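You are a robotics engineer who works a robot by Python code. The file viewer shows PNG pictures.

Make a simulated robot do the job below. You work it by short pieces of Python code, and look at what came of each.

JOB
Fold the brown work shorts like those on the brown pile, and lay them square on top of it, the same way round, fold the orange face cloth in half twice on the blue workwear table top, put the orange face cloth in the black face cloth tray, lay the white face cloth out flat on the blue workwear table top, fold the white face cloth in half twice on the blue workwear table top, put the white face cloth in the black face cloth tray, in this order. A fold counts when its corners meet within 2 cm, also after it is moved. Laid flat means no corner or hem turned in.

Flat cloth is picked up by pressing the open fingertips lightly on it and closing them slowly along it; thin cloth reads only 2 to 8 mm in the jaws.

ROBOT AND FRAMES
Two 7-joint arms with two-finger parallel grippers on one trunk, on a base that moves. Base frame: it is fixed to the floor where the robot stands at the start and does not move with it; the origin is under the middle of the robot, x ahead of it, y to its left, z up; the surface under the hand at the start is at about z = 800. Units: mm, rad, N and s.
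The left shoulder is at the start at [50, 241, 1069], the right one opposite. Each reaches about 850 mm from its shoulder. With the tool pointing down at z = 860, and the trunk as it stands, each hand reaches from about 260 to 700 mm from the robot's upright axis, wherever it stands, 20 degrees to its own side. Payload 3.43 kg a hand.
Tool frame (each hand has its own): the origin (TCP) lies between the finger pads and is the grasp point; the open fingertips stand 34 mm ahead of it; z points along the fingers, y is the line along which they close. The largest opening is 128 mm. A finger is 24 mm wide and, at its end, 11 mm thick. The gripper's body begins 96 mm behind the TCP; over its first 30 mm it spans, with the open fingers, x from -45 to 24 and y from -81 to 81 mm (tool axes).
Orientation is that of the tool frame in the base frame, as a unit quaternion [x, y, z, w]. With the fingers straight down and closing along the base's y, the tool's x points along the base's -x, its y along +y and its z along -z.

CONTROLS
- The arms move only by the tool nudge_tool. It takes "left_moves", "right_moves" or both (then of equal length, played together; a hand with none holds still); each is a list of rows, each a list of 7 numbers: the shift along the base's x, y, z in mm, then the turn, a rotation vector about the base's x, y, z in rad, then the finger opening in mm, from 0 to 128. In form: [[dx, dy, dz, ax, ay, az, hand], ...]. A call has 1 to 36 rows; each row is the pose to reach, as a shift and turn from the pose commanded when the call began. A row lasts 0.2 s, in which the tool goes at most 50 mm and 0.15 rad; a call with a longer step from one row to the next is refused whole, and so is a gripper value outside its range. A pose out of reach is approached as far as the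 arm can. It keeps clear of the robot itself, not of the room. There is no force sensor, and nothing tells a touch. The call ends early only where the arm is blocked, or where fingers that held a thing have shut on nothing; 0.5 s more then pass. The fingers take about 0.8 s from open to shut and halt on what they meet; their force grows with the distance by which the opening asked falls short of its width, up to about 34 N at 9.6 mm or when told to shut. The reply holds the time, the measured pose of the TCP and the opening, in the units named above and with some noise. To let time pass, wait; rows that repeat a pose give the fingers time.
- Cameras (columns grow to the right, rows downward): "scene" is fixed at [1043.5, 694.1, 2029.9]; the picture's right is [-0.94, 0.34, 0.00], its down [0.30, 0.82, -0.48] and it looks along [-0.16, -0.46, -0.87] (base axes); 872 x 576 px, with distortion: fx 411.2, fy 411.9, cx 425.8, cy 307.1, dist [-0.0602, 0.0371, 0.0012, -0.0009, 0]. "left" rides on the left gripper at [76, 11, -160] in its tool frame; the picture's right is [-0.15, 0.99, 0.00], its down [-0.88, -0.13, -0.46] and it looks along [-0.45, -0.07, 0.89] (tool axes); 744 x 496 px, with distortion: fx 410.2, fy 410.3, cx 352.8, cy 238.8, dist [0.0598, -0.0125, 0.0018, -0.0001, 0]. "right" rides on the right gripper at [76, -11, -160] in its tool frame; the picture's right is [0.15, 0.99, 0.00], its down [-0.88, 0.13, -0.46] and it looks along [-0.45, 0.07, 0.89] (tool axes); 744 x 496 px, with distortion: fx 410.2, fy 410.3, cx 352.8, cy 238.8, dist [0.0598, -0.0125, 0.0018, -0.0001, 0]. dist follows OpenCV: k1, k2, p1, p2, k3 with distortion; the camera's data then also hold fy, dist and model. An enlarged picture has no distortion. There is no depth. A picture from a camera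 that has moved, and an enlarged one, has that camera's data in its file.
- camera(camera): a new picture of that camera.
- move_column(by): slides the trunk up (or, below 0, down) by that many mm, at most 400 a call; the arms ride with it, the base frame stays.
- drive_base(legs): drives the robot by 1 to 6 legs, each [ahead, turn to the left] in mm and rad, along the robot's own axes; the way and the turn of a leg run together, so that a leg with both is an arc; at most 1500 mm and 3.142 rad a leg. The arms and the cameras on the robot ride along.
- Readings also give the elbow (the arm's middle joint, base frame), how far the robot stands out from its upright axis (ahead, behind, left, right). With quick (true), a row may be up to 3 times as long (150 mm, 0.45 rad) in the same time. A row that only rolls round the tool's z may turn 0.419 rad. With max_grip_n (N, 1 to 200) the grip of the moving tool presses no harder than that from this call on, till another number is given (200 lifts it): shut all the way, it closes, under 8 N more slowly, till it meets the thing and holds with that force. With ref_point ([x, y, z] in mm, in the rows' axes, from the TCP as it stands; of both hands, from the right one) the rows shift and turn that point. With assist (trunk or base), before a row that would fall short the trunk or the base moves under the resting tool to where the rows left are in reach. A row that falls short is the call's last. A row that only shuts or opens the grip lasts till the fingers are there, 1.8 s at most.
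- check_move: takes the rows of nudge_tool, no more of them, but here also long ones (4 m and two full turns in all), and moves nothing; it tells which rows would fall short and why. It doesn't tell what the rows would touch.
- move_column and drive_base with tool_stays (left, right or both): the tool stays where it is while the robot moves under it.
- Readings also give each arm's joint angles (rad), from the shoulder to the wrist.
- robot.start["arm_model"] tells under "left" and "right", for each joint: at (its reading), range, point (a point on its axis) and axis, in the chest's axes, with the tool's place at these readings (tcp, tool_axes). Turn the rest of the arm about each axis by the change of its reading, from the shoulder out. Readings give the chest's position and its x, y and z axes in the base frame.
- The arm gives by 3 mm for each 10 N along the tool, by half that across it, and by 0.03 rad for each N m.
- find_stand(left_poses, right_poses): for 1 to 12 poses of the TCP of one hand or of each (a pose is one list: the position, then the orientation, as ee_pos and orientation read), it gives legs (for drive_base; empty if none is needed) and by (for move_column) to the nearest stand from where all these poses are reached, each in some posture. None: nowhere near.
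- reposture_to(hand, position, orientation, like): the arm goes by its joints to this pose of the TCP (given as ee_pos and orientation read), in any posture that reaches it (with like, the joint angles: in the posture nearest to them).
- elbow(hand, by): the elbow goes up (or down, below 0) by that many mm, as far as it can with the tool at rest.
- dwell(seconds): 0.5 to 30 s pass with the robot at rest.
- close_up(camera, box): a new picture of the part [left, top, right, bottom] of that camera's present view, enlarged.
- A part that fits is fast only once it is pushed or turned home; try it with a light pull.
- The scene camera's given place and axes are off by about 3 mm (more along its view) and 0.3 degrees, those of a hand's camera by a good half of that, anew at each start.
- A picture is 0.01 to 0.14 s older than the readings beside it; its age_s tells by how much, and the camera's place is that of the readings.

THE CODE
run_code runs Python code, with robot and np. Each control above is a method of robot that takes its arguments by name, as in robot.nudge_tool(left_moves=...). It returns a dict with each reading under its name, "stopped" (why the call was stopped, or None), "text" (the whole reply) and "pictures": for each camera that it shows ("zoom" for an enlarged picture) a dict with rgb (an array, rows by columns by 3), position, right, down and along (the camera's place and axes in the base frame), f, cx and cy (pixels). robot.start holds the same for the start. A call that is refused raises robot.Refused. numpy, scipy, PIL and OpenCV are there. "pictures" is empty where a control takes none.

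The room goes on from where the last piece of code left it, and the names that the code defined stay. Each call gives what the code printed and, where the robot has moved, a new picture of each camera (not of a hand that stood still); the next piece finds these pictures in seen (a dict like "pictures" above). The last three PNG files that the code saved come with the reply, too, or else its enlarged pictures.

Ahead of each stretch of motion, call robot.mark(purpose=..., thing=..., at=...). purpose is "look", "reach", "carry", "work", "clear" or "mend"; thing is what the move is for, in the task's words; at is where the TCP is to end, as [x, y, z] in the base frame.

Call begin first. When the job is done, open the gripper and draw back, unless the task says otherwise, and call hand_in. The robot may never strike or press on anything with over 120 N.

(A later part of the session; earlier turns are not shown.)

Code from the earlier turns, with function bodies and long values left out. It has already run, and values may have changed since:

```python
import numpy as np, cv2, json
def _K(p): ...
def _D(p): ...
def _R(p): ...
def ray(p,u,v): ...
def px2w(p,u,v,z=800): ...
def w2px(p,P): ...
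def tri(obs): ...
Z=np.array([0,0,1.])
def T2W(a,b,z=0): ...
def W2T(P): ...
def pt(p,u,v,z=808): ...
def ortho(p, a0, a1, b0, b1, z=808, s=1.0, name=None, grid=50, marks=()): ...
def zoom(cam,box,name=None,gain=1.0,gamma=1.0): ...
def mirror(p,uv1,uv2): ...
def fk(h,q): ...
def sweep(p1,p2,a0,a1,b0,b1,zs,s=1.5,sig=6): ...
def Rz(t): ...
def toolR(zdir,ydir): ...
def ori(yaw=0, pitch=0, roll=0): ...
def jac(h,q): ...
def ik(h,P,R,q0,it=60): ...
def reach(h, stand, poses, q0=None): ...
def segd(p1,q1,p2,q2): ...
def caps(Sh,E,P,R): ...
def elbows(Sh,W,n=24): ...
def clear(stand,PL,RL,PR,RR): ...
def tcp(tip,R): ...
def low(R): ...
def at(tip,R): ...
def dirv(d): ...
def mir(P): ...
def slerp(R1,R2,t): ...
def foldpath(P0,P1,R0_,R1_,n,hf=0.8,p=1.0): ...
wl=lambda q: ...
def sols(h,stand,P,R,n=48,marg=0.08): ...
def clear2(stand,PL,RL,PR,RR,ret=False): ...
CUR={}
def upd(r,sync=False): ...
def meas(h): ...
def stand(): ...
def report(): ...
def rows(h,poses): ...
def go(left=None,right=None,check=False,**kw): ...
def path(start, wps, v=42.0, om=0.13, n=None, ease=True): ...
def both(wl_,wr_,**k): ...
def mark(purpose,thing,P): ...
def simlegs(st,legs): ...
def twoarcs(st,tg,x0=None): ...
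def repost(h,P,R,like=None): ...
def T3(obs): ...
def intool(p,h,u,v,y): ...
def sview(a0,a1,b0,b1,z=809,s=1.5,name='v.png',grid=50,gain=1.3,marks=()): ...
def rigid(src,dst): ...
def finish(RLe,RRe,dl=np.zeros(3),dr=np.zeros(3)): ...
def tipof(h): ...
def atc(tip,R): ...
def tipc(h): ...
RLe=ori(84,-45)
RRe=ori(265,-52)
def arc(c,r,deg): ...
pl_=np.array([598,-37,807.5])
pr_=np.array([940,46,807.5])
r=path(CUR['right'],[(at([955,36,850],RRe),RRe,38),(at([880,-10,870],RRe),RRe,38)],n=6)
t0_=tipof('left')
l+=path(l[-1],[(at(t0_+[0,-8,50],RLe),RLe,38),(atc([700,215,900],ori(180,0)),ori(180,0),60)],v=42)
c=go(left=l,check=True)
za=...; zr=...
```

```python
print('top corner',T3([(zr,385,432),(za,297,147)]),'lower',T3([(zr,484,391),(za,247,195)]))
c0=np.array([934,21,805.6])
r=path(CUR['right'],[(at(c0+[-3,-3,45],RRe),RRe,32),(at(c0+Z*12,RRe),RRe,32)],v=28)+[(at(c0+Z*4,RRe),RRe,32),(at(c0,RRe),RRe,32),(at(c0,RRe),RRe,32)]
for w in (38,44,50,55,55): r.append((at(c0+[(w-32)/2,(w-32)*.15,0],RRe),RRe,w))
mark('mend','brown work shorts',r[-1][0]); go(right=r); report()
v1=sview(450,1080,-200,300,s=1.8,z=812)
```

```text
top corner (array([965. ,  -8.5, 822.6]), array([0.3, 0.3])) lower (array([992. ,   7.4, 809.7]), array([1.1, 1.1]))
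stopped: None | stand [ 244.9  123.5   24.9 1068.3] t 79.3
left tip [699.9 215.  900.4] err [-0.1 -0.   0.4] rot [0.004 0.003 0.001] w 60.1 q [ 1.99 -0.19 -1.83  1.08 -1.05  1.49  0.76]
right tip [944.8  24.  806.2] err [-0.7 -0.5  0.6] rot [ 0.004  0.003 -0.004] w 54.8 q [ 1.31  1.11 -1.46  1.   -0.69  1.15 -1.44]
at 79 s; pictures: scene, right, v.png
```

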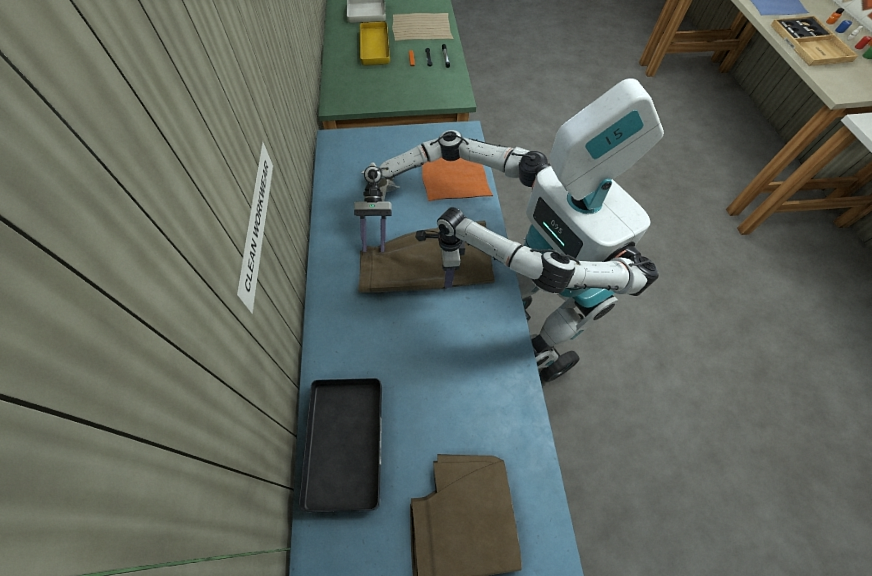

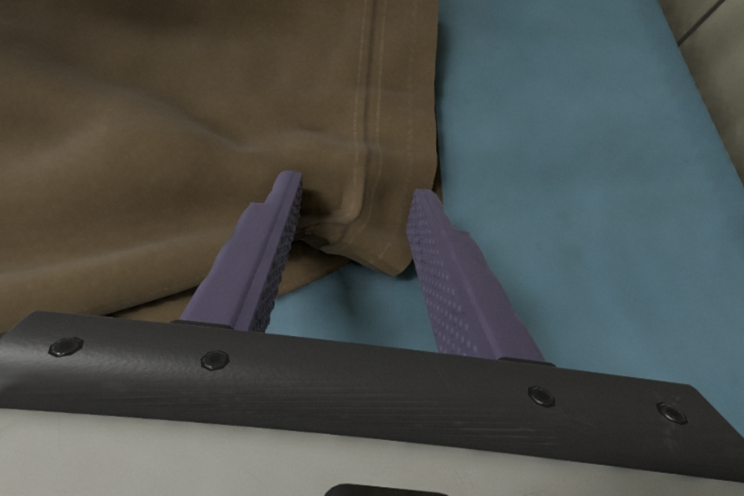

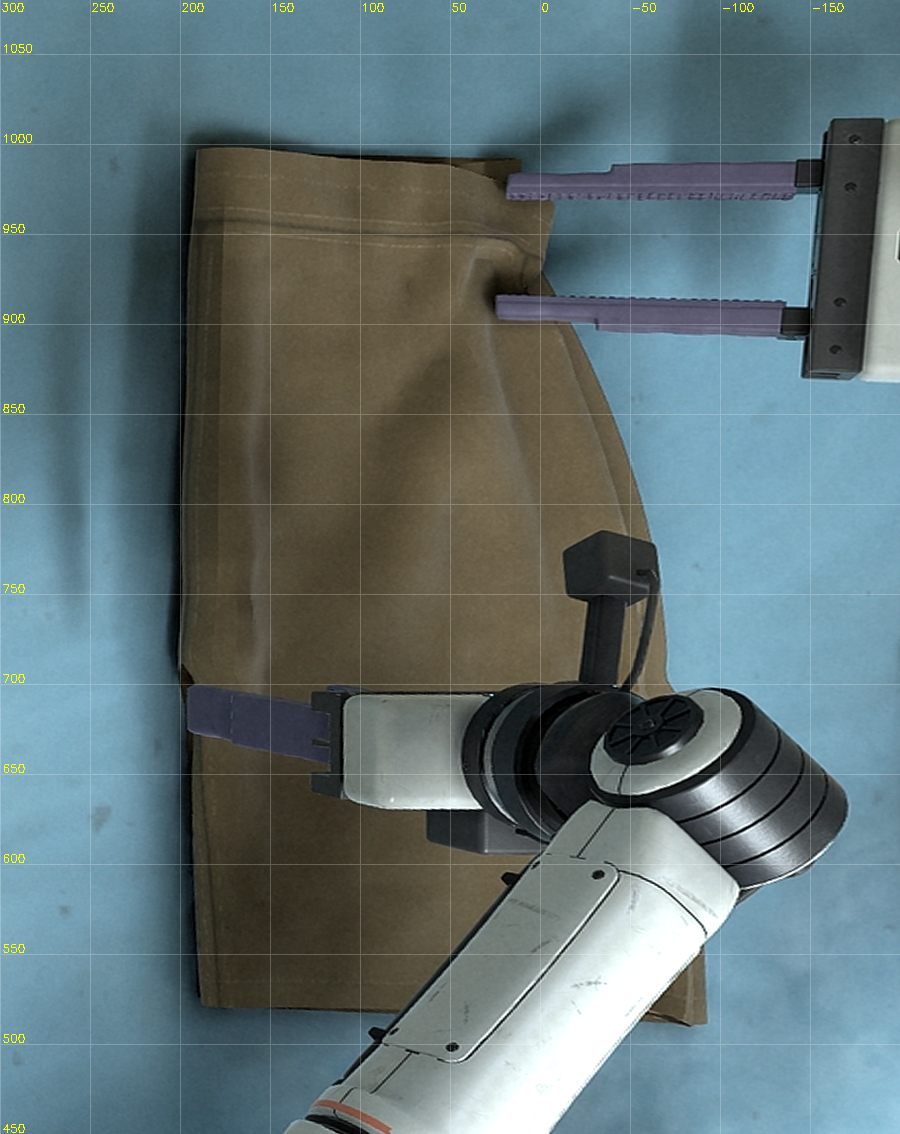

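```python
zr=zoom('right',[270,170,450,300],'b.png',2.6,.85)
za=zoom('scene',[350,232,410,272],'c.png',1.7,.9)
```

```text
at 79 s; pictures: b.png, c.png
```

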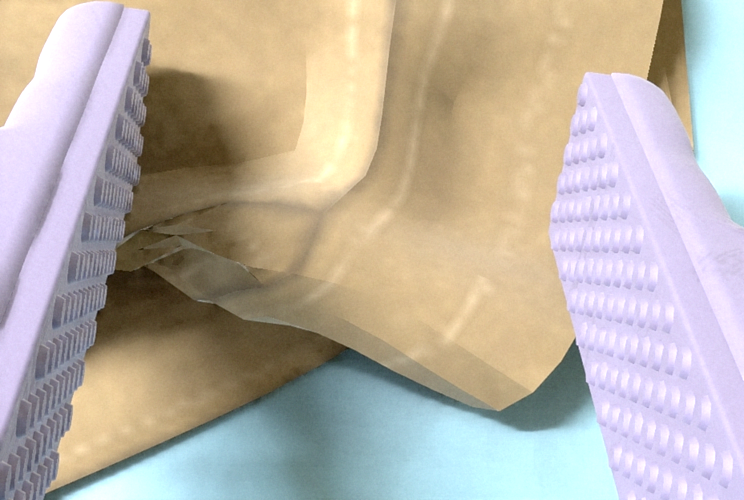

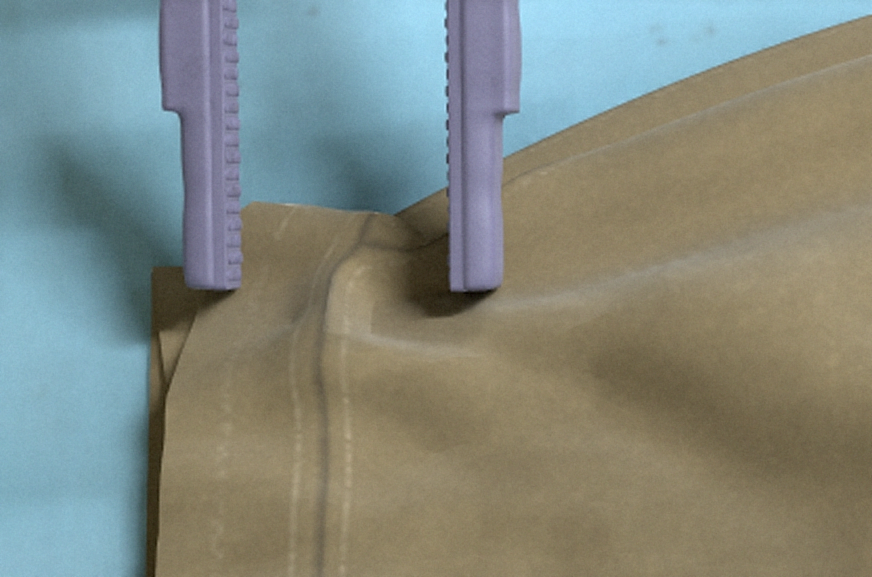

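```python
t0_=tipof('right'); c0=np.array([922,11,802.5])
r=[(at(t0_+[0,0,14],RRe),RRe,55),(at([936,17,832],RRe),RRe,42),(at(c0+Z*26,RRe),RRe,30),(at(c0+Z*14,RRe),RRe,30),(at(c0+Z*6,RRe),RRe,30),(at(c0,RRe),RRe,30)]
mark('mend','brown work shorts',r[-1][0]); go(right=r); report()
zr=zoom('right',[270,170,450,300],'b.png',2.6,.85)
```

```text
stopped: None | stand [ 244.9  123.5   24.9 1068.4] t 80.8
left tip [699.8 215.  900.6] err [-0.2  0.   0.6] rot [0.002 0.002 0.001] w 60.1 q [ 1.99 -0.19 -1.83  1.08 -1.05  1.49  0.76]
right tip [921.9  11.2 804.8] err [-0.1  0.2  2.3] rot [ 0.005 -0.001  0.002] w 29.8 q [ 1.27  1.2  -1.44  1.13 -0.68  1.11 -1.44]
at 81 s; pictures: scene, right, b.png
```

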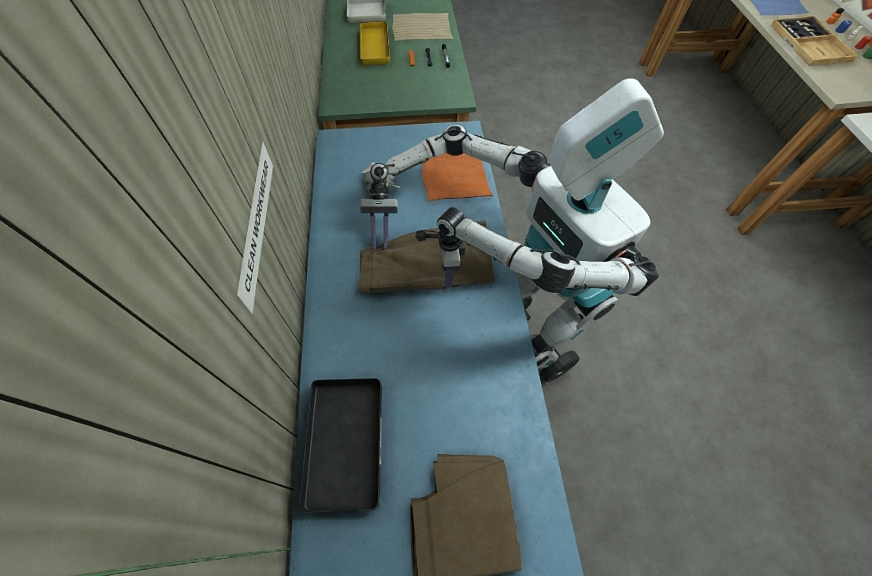

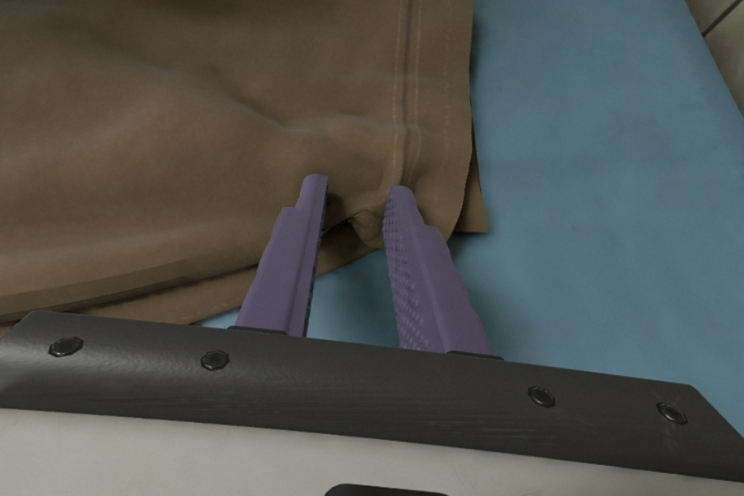

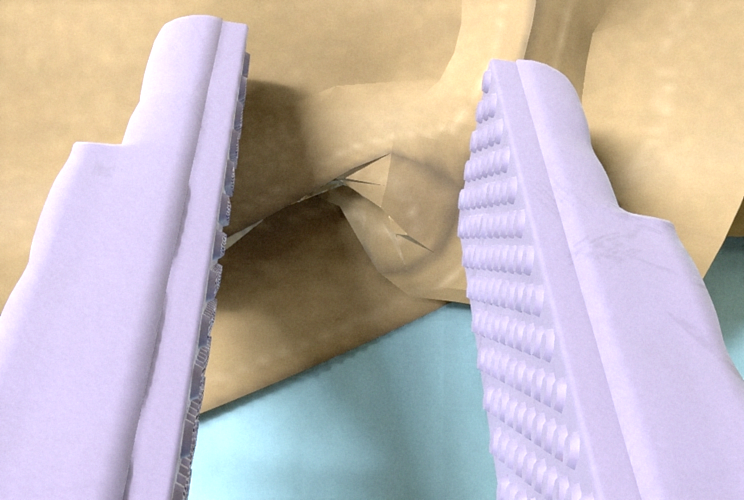

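```python
r=[(at(c0+[(w-30)/2,(w-30)*.2,-.5],RRe),RRe,w) for w in (35,40,45,50,56,56,56)]
go(right=r); report()
zr=zoom('right',[270,170,450,300],'b.png',2.6,.85)
za=zoom('scene',[350,232,410,272],'c.png',1.7,.9)
```

```text
stopped: None | stand [ 244.9  123.5   24.9 1068.3] t 82.3
left tip [699.7 214.9 900.6] err [-0.3 -0.1  0.6] rot [0.004 0.003 0.001] w 60.1 q [ 1.99 -0.19 -1.83  1.08 -1.05  1.49  0.76]
right tip [933.9  15.9 804.1] err [-1.1 -0.3  2.1] rot [ 0.004 -0.002 -0.   ] w 55.6 q [ 1.28  1.15 -1.44  1.06 -0.69  1.13 -1.44]
at 82 s; pictures: scene, right, b.png, c.png
```

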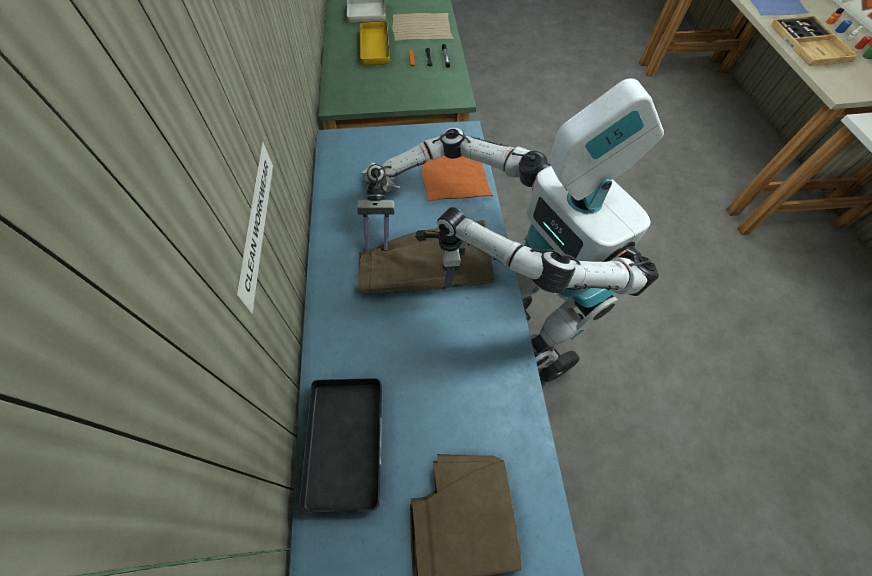

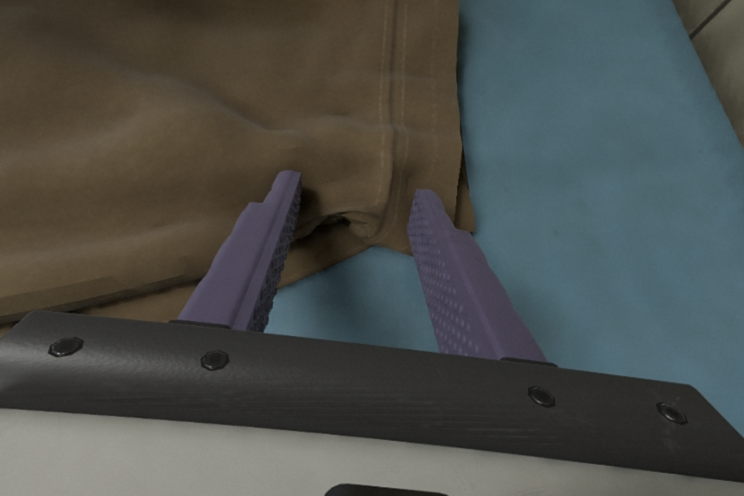

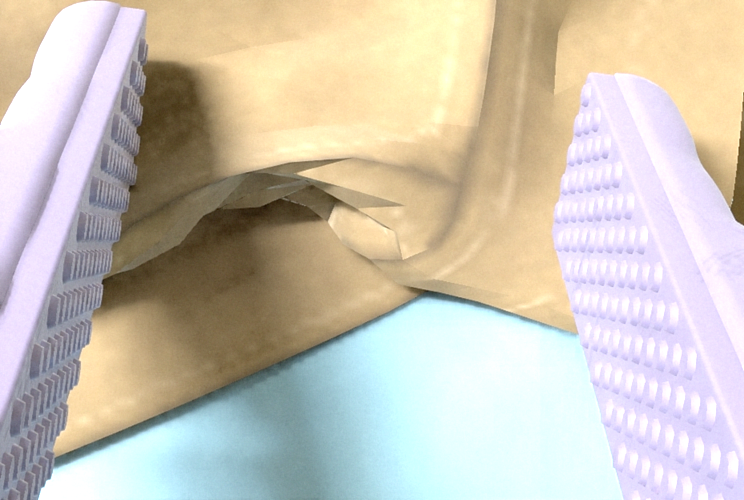

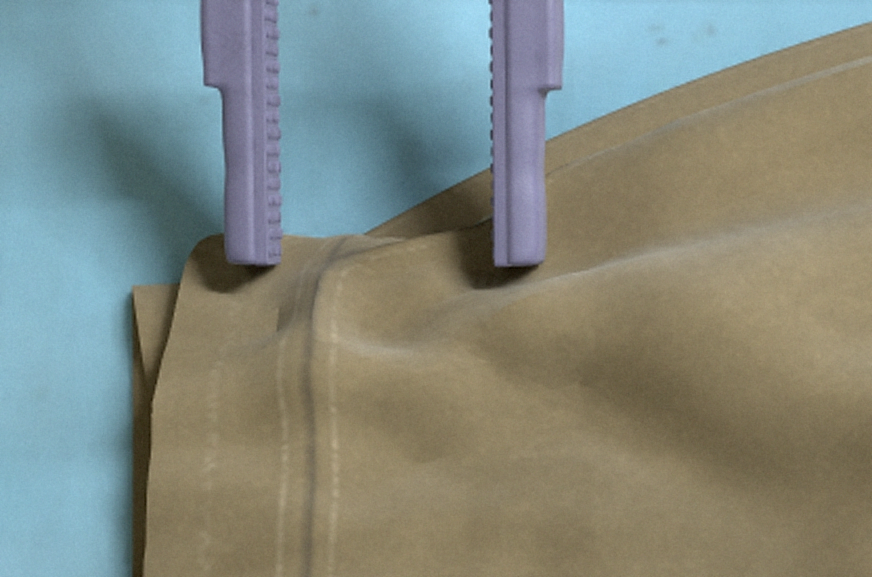

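```python
t1=tipof('right')
r=[(at(t1+[(w-56)/2,0,-1],RRe),RRe,w) for w in (61,66,66,66)]
go(right=r); report()
zr=zoom('right',[270,170,450,300],'b.png',2.6,.85)
t1=tipof('right')
r=[(at(t1+[0,0,12],RRe),RRe,66),(at(t1+[0,-5,35],RRe),RRe,66),(at(t1+[-5,-20,65],RRe),RRe,66)]
go(right=r); report()
zr=zoom('right',[270,170,450,300],'a.png',2.6,.85)
za=zoom('scene',[350,232,410,272],'c.png',1.7,.9)
```

```text
stopped: None | stand [ 244.9  123.6   24.9 1068.3] t 83.2
left tip [699.6 215.1 900.6] err [-0.4  0.1  0.6] rot [0.002 0.002 0.001] w 60.1 q [ 1.99 -0.19 -1.83  1.08 -1.05  1.49  0.76]
right tip [939.3  16.4 803.5] err [-0.7  0.2  2.5] rot [0.003 0.004 0.001] w 65.9 q [ 1.29  1.13 -1.44  1.02 -0.69  1.16 -1.45]
stopped: None | stand [ 244.9  123.6   24.9 1068.3] t 84.3
left tip [700.2 215.1 900.2] err [0.2 0.1 0.2] rot [0.002 0.002 0.003] w 60.1 q [ 1.99 -0.19 -1.83  1.08 -1.05  1.49  0.76]
right tip [935.1  -3.7 865.9] err [ 0.1  0.1 -0.1] rot [-0.006 -0.     0.001] w 65.7 q [ 1.4   1.2  -1.4   1.08 -0.76  1.25 -1.34]
at 84 s; pictures: scene, right, b.png, a.png, c.png
```

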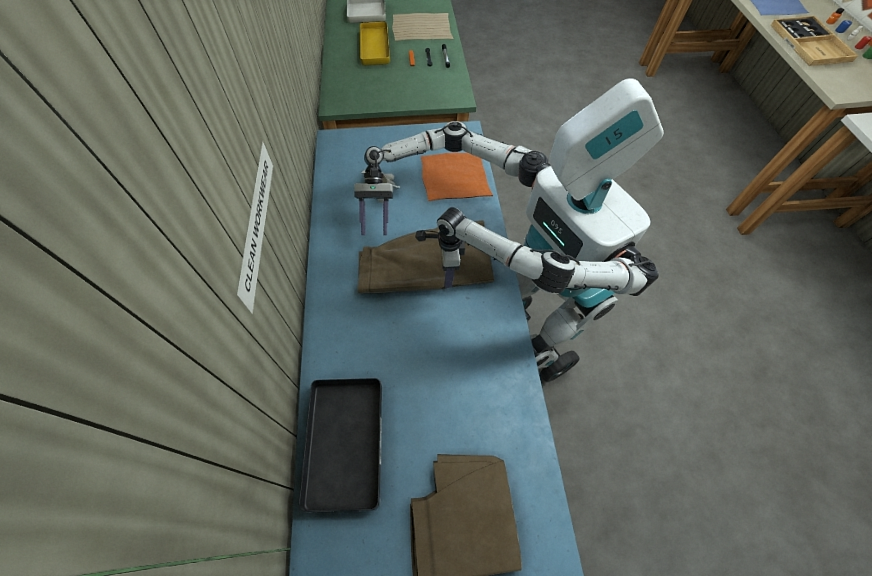

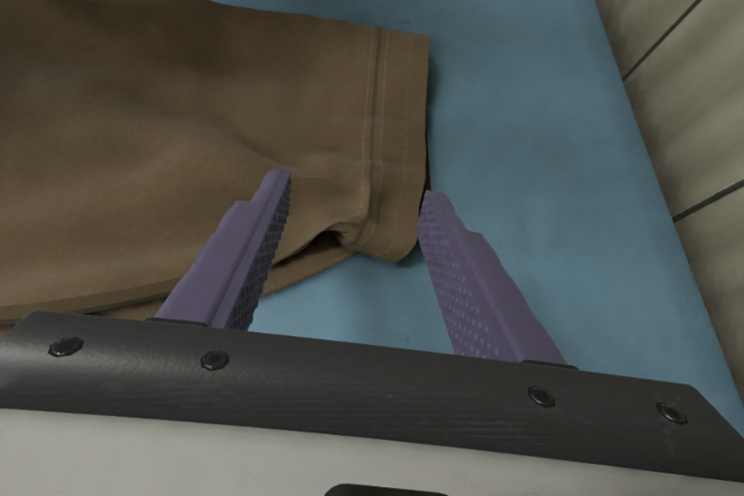

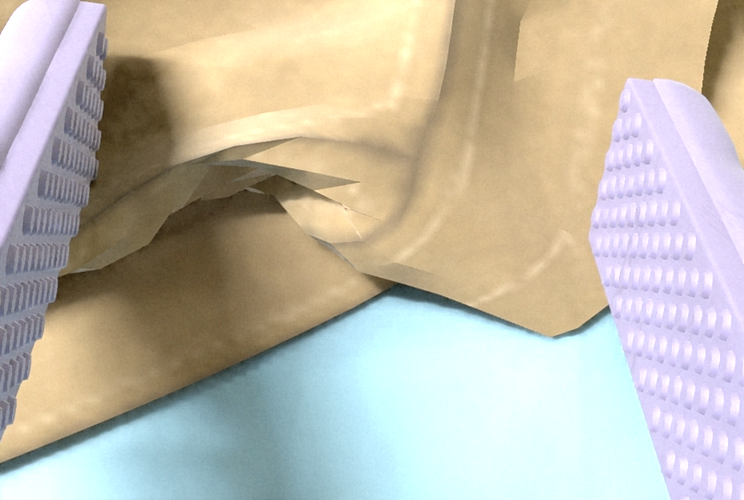

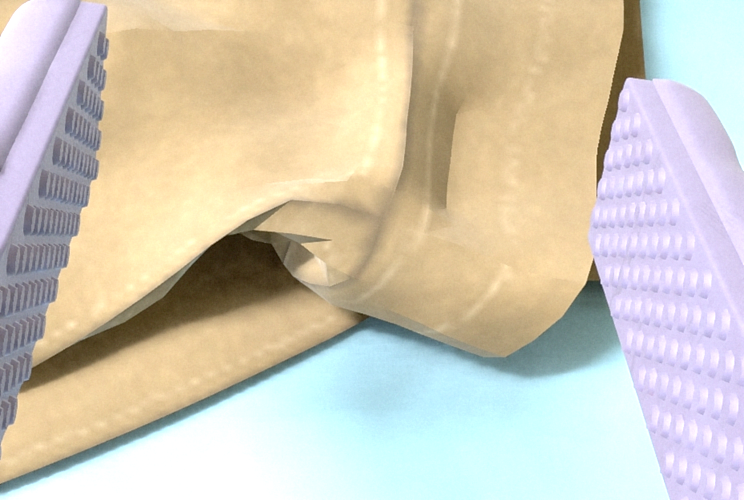

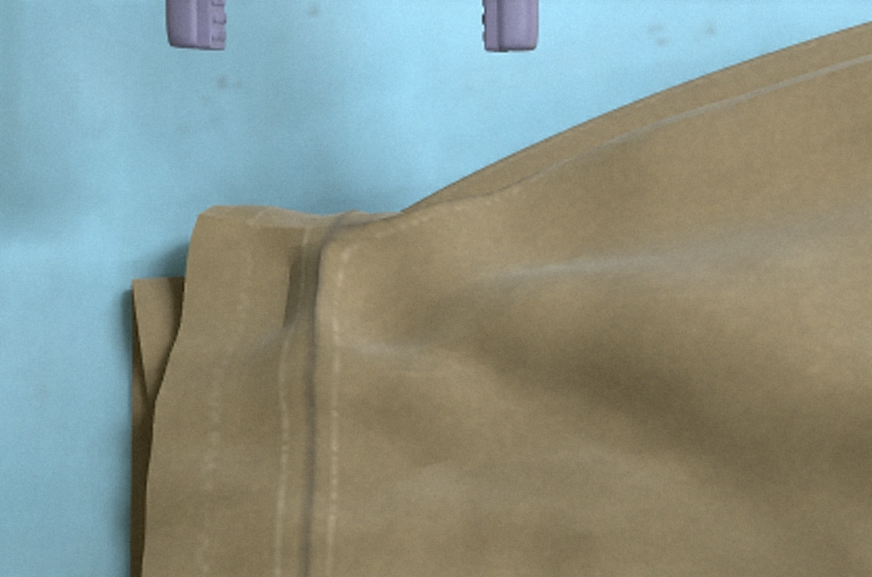

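```python
print('seam corner?',T3([(zr,588,278),(za,200,214)]),'bulge',T3([(zr,505,357),(za,215,206)]),'lower',pt(za,133,281,810))
print('junction',T3([(zr,381,217),(za,325,243)]))
for z in (815,822,830,838): print(z,pt(za,200,214,z),pt(zr,588,278,z),pt(zr,505,357,z))
v1=sview(450,1080,-200,300,s=1.8,z=812)
```

```text
seam corner? (array([979.4,   4.4, 825.1]), array([2., 2.])) bulge (array([972.4,  -5.6, 813.6]), array([2.6, 2.6])) lower [996.6  13.3 810. ]
junction (array([947.1,  14.7, 822.3]), array([0.9, 0.9]))
815 [978.7  -2.8 815. ] [984.4   9.  815. ] [969.5  -6.1 815. ]
822 [977.8   2.6 822. ] [982.4   5.8 822. ] [967.9  -8.8 822. ]
830 [976.8   8.8 830. ] [980.1   2.2 830. ] [966.1 -12.  830. ]
838 [975.8  15.1 838. ] [977.7  -1.5 838. ] [964.3 -15.1 838. ]
at 84 s; pictures: v.png
```

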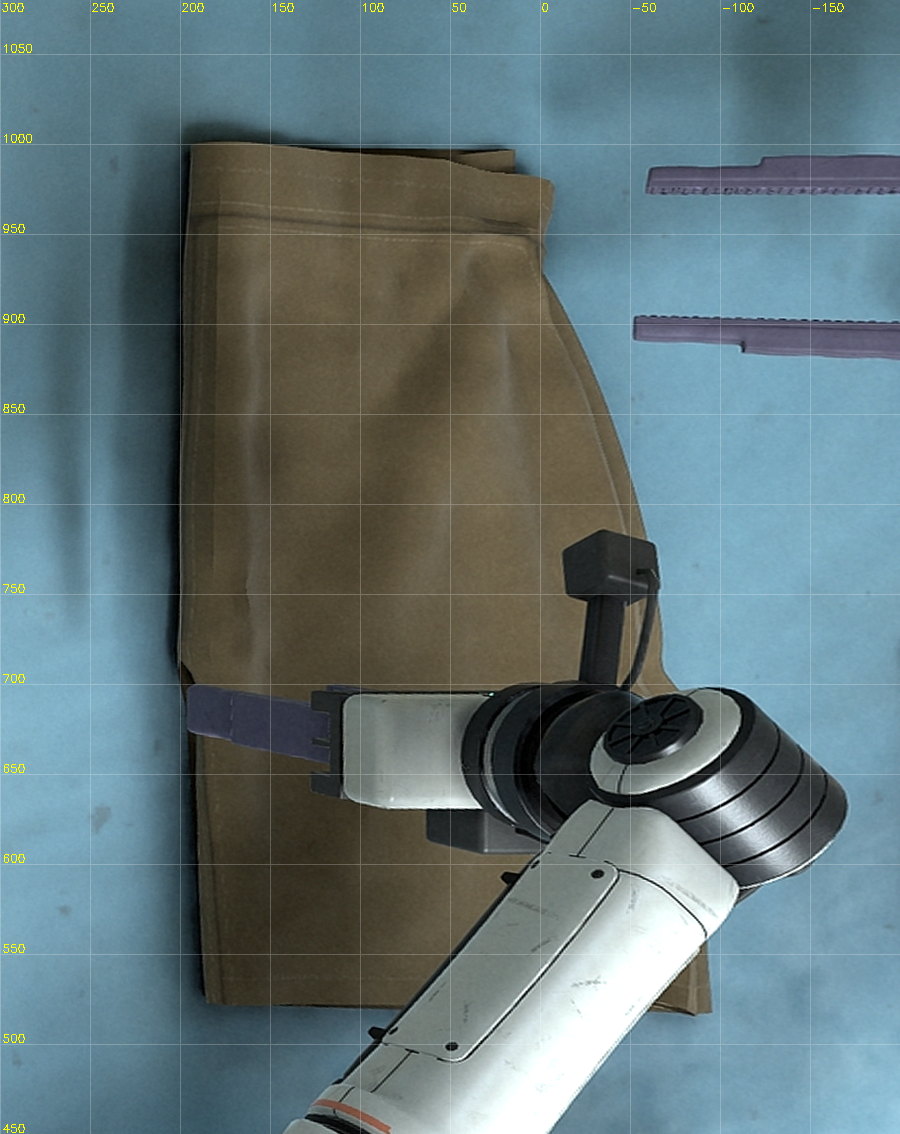

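```python
RBl=ori(179,0,4); RBr=ori(179,0,-6)
bl=np.array([729,191,805.]); br=np.array([724,-54,803.])
l,r=both([(atc(bl+Z*55,RBl),RBl,42)],[(atc([820,-70,910],slerp(RRe,RBr,.55)),slerp(RRe,RBr,.55),55),(atc(br+Z*55,RBr),RBr,48)])
ex_l=[(atc(bl,RBl),RBl,42),(atc(bl+[0,-18,0],RBl),RBl,0),(atc(bl+[-30,-18,150],RBl),RBl,0),(atc(bl+[-60,-18,320],ori(179,-25,4)),ori(179,-25,4),0)]
ex_r=[(atc(br,RBr),RBr,42),(atc(br+[0,18,0],RBr),RBr,0),(atc(br+[-30,18,150],RBr),RBr,0),(atc(br+[-60,18,320],ori(179,-25,-6)),ori(179,-25,-6),0)]
c=go(left=l+ex_l,right=r+ex_r,check=True)
```

```text
every row is in reach
at 84 s; pictures: scene
```

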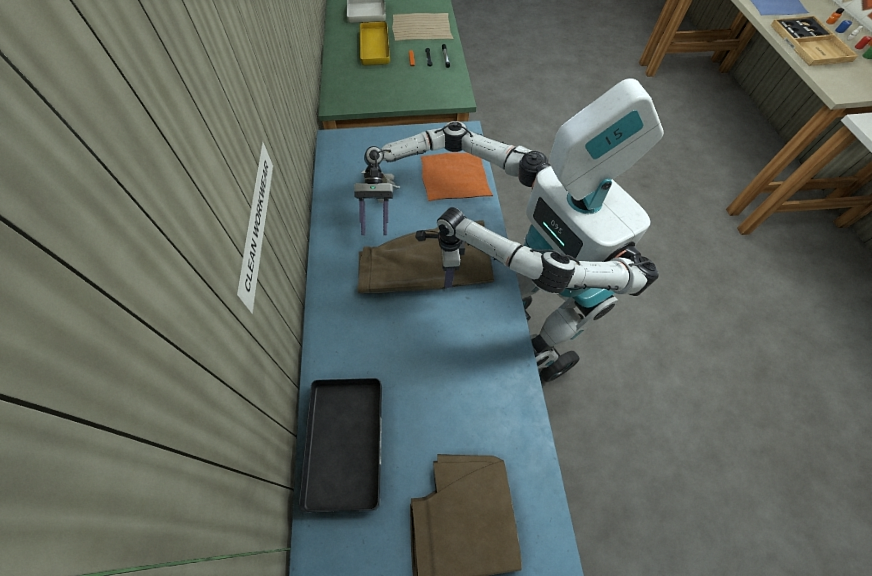

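```python
mark('reach','brown work shorts',l[-1][0]); go(left=l,right=r); report()
Lw=robot.camera(camera='left')['pictures']['left']; Rw=robot.camera(camera='right')['pictures']['right']
def bright(p,g=2.0):
    p=dict(p); p['rgb']=np.clip(p['rgb']*g,0,255).astype(np.uint8); return p
ortho(bright(Lw),640,820,100,280,z=810,s=4,name='a.png',grid=20); ortho(bright(Rw),640,820,-140,40,z=806,s=4,name='b.png',grid=20)
```

```text
stopped: None | stand [ 244.9  123.5   24.9 1068.2] t 88.0
left tip [729.  191.  859.9] err [ 0.   0.  -0.1] rot [0.003 0.003 0.006] w 42.0 q [ 1.87 -0.28 -1.86  0.9  -1.05  1.44  0.66]
right tip [724.  -53.9 857.6] err [ 0.   0.1 -0.4] rot [-0.001 -0.002 -0.   ] w 49.8 q [ 1.68  1.46 -1.49  2.1  -1.42  1.64  1.1 ]
at 88 s; pictures: scene, right, left, a.png, b.png
```

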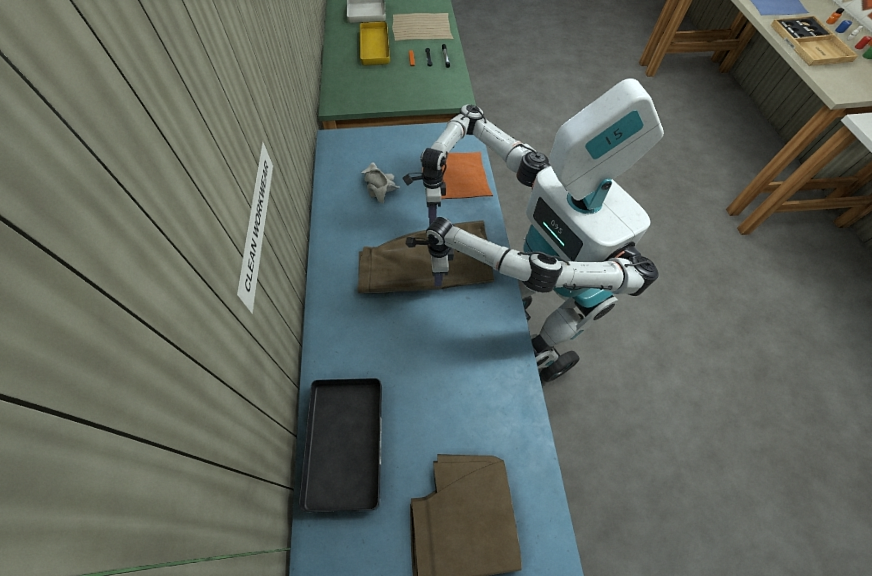

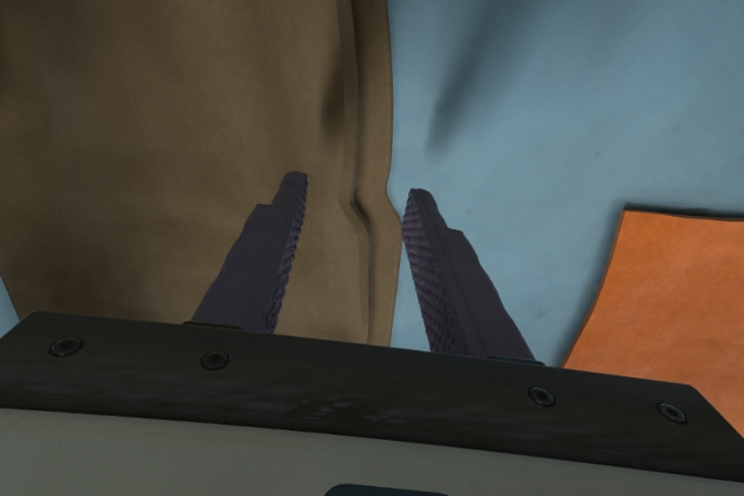

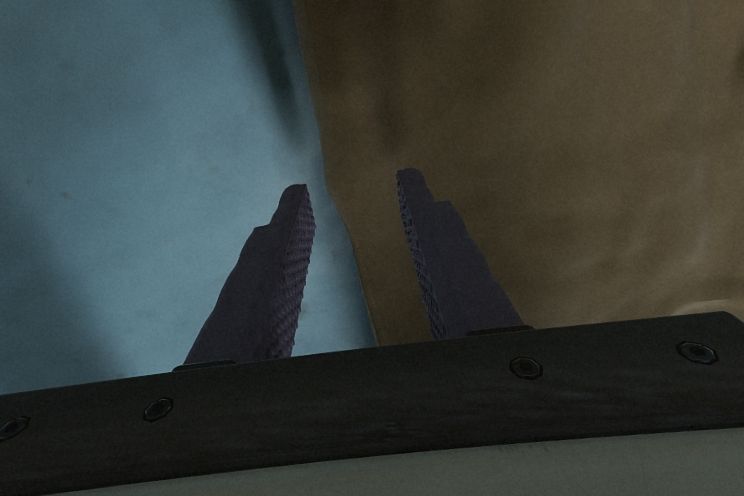

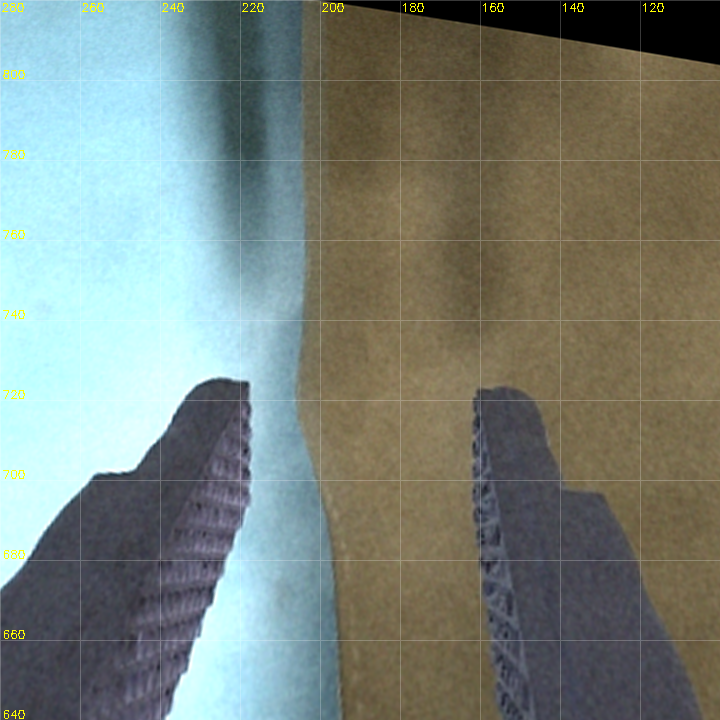

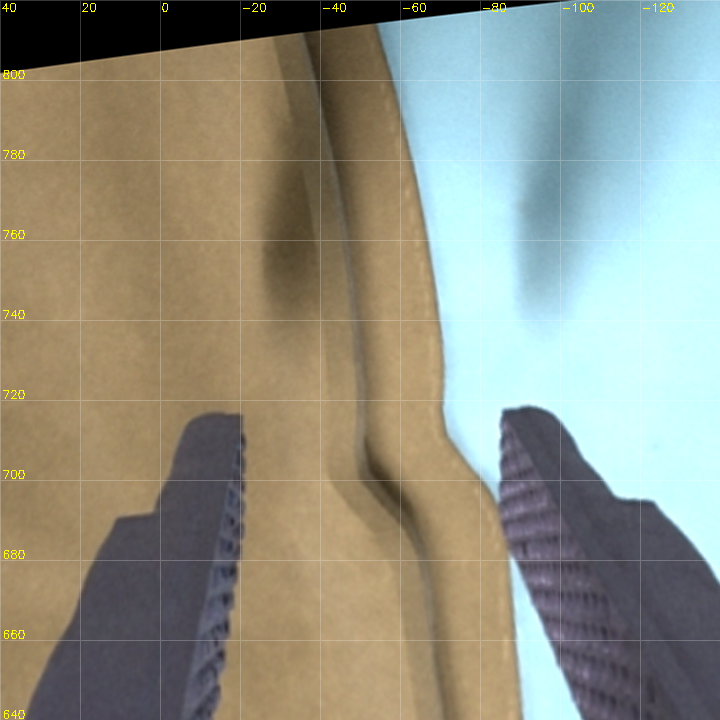

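```python
def grip_pose(a,inner,w,sg,roll,zin):
    # sg=+1: the outer finger is on the +b side
    R=ori(179,0,sg*roll); return (atc([a,inner+sg*w/2,zin-w/2*np.sin(np.radians(roll))],R),R,w)
l=[grip_pose(729,172,42,1,4,z) for z in (845,828,815,808,804.5)]
r=[grip_pose(724,-17,61,-1,4,z) for z in (845,828,815,808,804.5)]
mark('reach','brown work shorts',l[-1][0]); go(left=l,right=r,max_grip_n=15); report()
l=[];r=[]
for i in range(1,8):
    t=i/7; l.append(grip_pose(729,172,42-28*t,1,4+3*t,804.6)); r.append(grip_pose(724,-17-11*t,61-47*t,-1,4+4*t,804.6))
l+=[grip_pose(729,172,8,1,7,804.8)[:2]+(0,)]*4; r+=[grip_pose(724,-28,11,-1,8,804.8)[:2]+(0,)]*4
mark('work','brown work shorts',l[-1][0]); go(left=l,right=r); report()
zl=zoom('left',[220,100,500,290],'a.png',2.5,.85); zr=zoom('right',[220,100,500,290],'b.png',2.2,.85)
```

```text
stopped: None | stand [ 244.9  123.5   24.9 1068.3] t 89.3
left tip [729.1 192.9 803.8] err [ 0.1 -0.1  0.7] rot [0.001 0.001 0.006] w 42.0 q [ 1.78 -0.28 -1.92  0.93 -1.1   1.34  0.67]
right tip [724.  -47.5 802.8] err [ 0.  -0.   0.4] rot [ 0.001 -0.     0.002] w 60.7 q [ 1.56  1.43 -1.55  2.11 -1.53  1.52  1.13]
stopped: None | stand [ 244.9  123.5   24.9 1068.3] t 92.0
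left tip [729.1 176.1 805.4] err [0.1 0.1 1. ] rot [-0.001 -0.001  0.006] w 11.5 q [ 1.77 -0.28 -1.89  0.92 -1.09  1.32  0.67]
right tip [723.9 -32.9 804.3] err [-0.1  0.6  0.3] rot [-0.    -0.001  0.004] w 15.8 q [ 1.55  1.45 -1.54  2.12 -1.5   1.46  1.11]
at 93 s; pictures: scene, right, left, a.png, b.png
```

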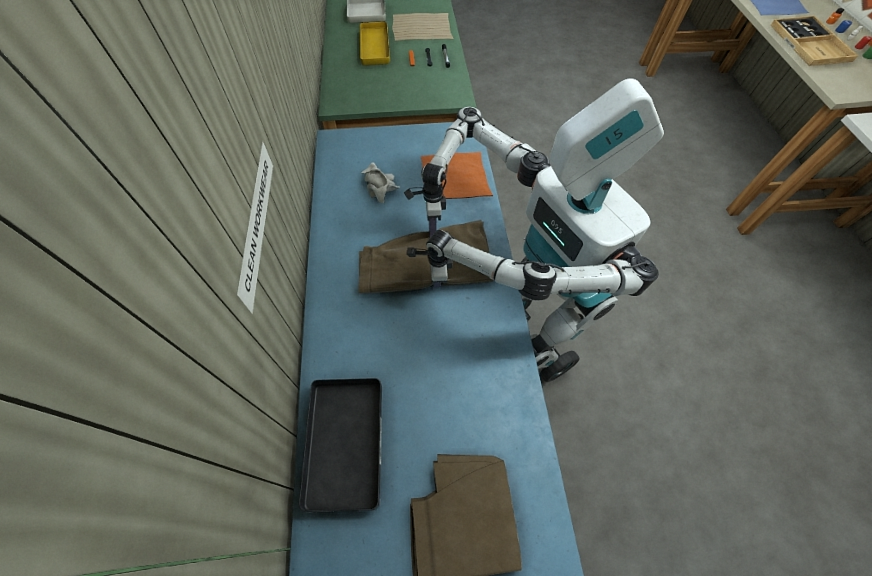

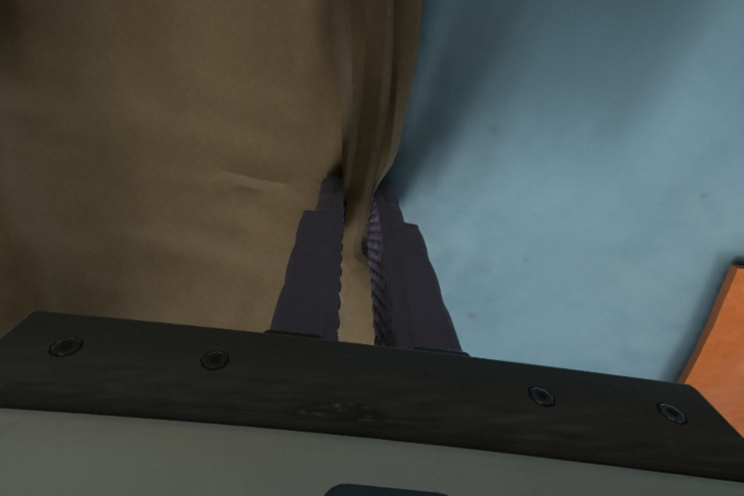

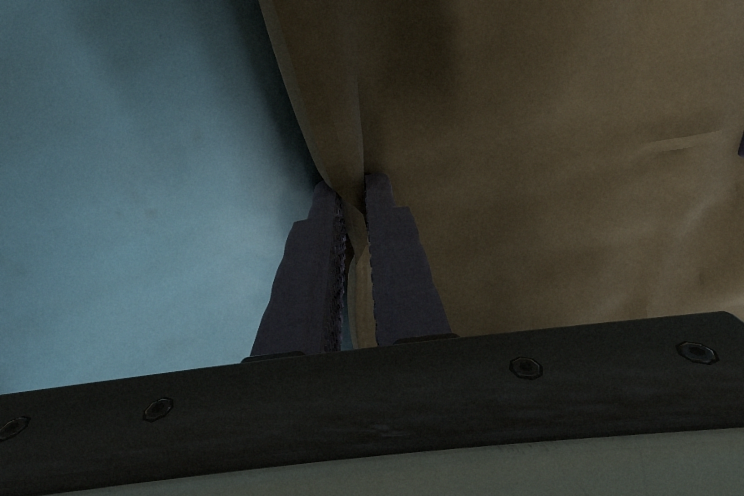

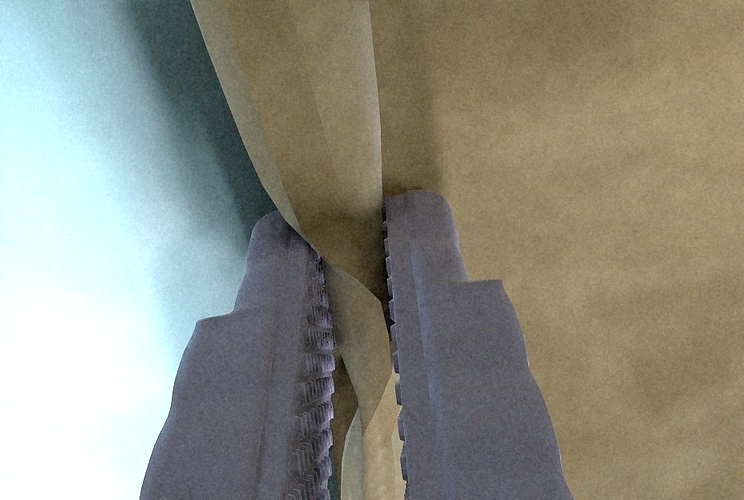

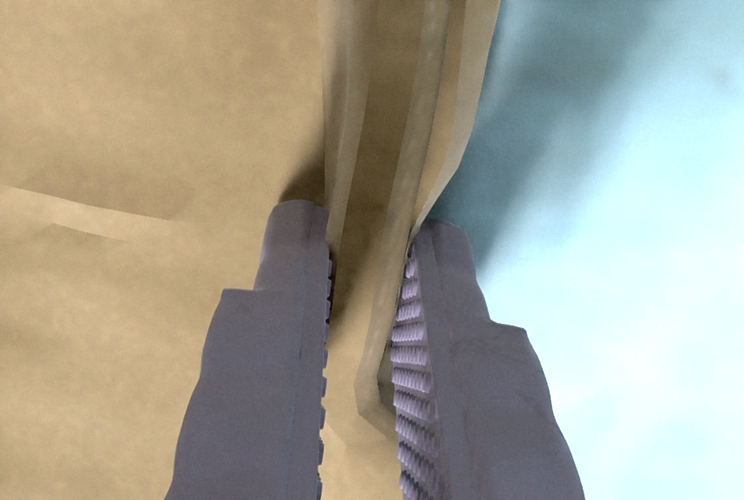

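```python
tl,tr=tipc('left'),tipc('right'); Rl_,Rr_=CUR['left'][1],CUR['right'][1]
l=[(atc(tl+[0,0,z],Rl_),Rl_,0) for z in (3,6,14,30,52,78,100)]; r=[(atc(tr+[0,0,z],Rr_),Rr_,0) for z in (3,6,14,30,52,78,100)]
mark('work','brown work shorts',l[-1][0]); go(left=l,right=r,max_grip_n=20); report()
za=zoom('scene',[345,195,525,315],'a.png',1.6,.9)
```

```text
stopped: None | stand [ 244.9  123.5   24.9 1068.2] t 94.4
left tip [728.6 173.  903.4] err [-0.4 -3.  -1. ] rot [-0.006  0.006 -0.001] w 5.2 q [ 1.92 -0.3  -1.78  0.83 -1.01  1.5   0.64]
right tip [723.7 -31.8 903.8] err [-0.3  1.7 -0.2] rot [ 0.008 -0.004  0.005] w 5.0 q [ 1.7   1.4  -1.36  2.06 -1.32  1.72  1.15]
at 95 s; pictures: scene, right, left, a.png
```

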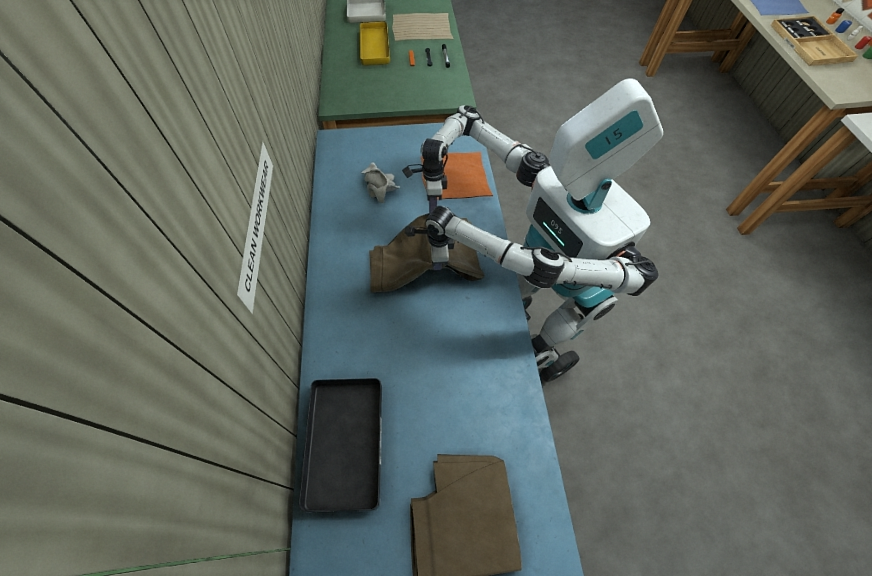

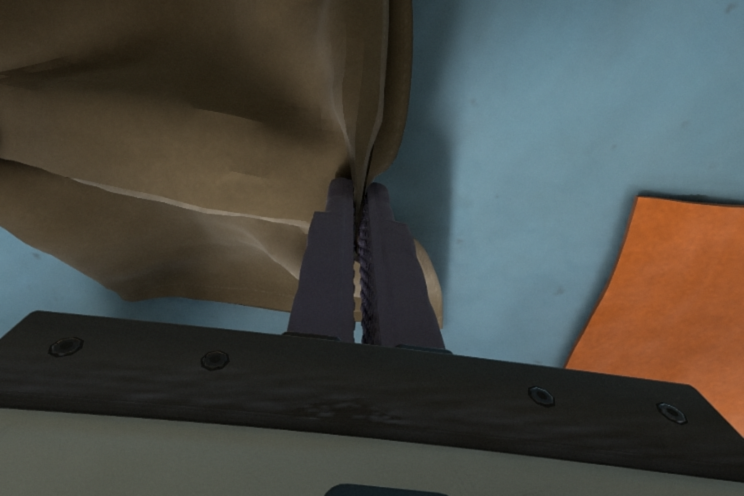

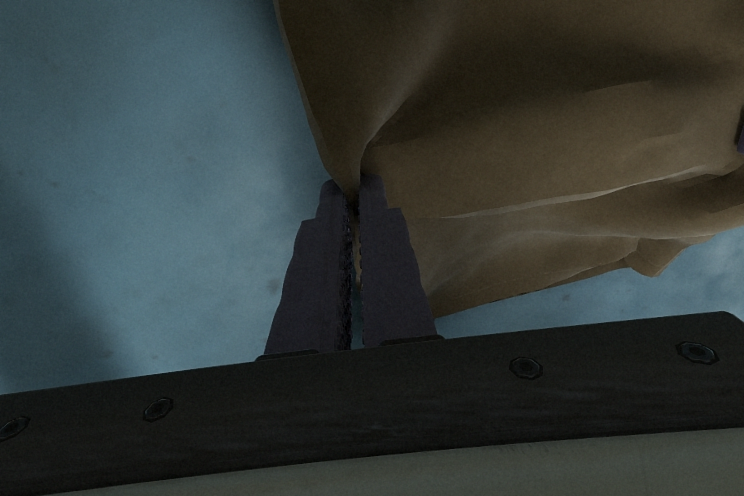

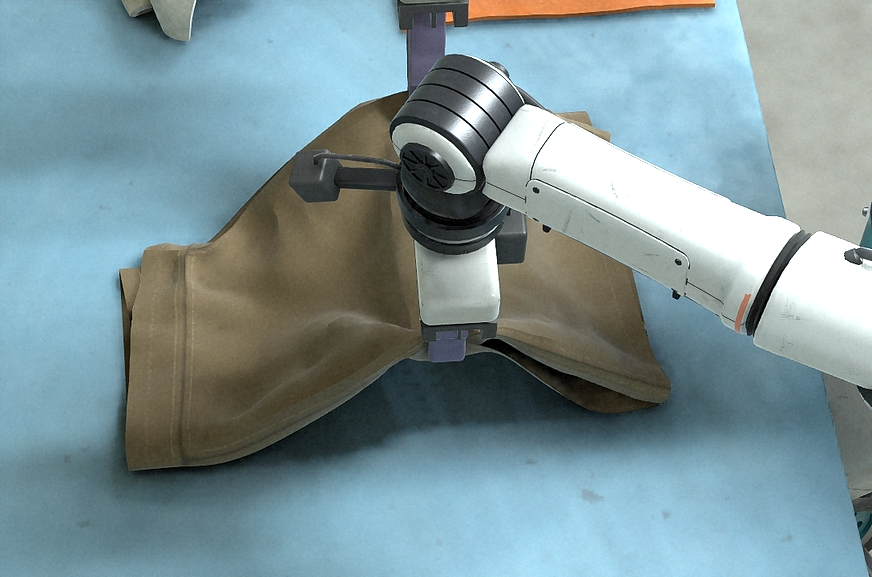

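```python
tl,tr=tipc('left'),tipc('right')
RCl,RCr=ori(179,-15,7),ori(179,-15,-8)
tl1=np.array([700,tl[1]-4,1125]); tr1=np.array([696,tr[1]+3,1125])
l,r=both([(atc(tl+[0,-4,40],Rl_),Rl_,0),(atc(tl1,RCl),RCl,0)],[(atc(tr+[0,3,40],Rr_),Rr_,0),(atc(tr1,RCr),RCr,0)],v=26)
c=go(left=l,right=r,check=True)
if 'every row' in c['text']:
    mark('carry','brown work shorts',l[-1][0]); go(left=l,right=r); report()
    za=zoom('scene',[345,165,555,305],'a.png',1.6,.9)
```

```text
left hand would fall short: row 2, 3, 4 (row 2: the arm would meet the robot's body; short by 21.0 mm and 0.0 rad; another posture of the arm reaches the last pose; with assist the robot looks for a place from which the rows are in reach)
at 95 s; pictures: scene
```

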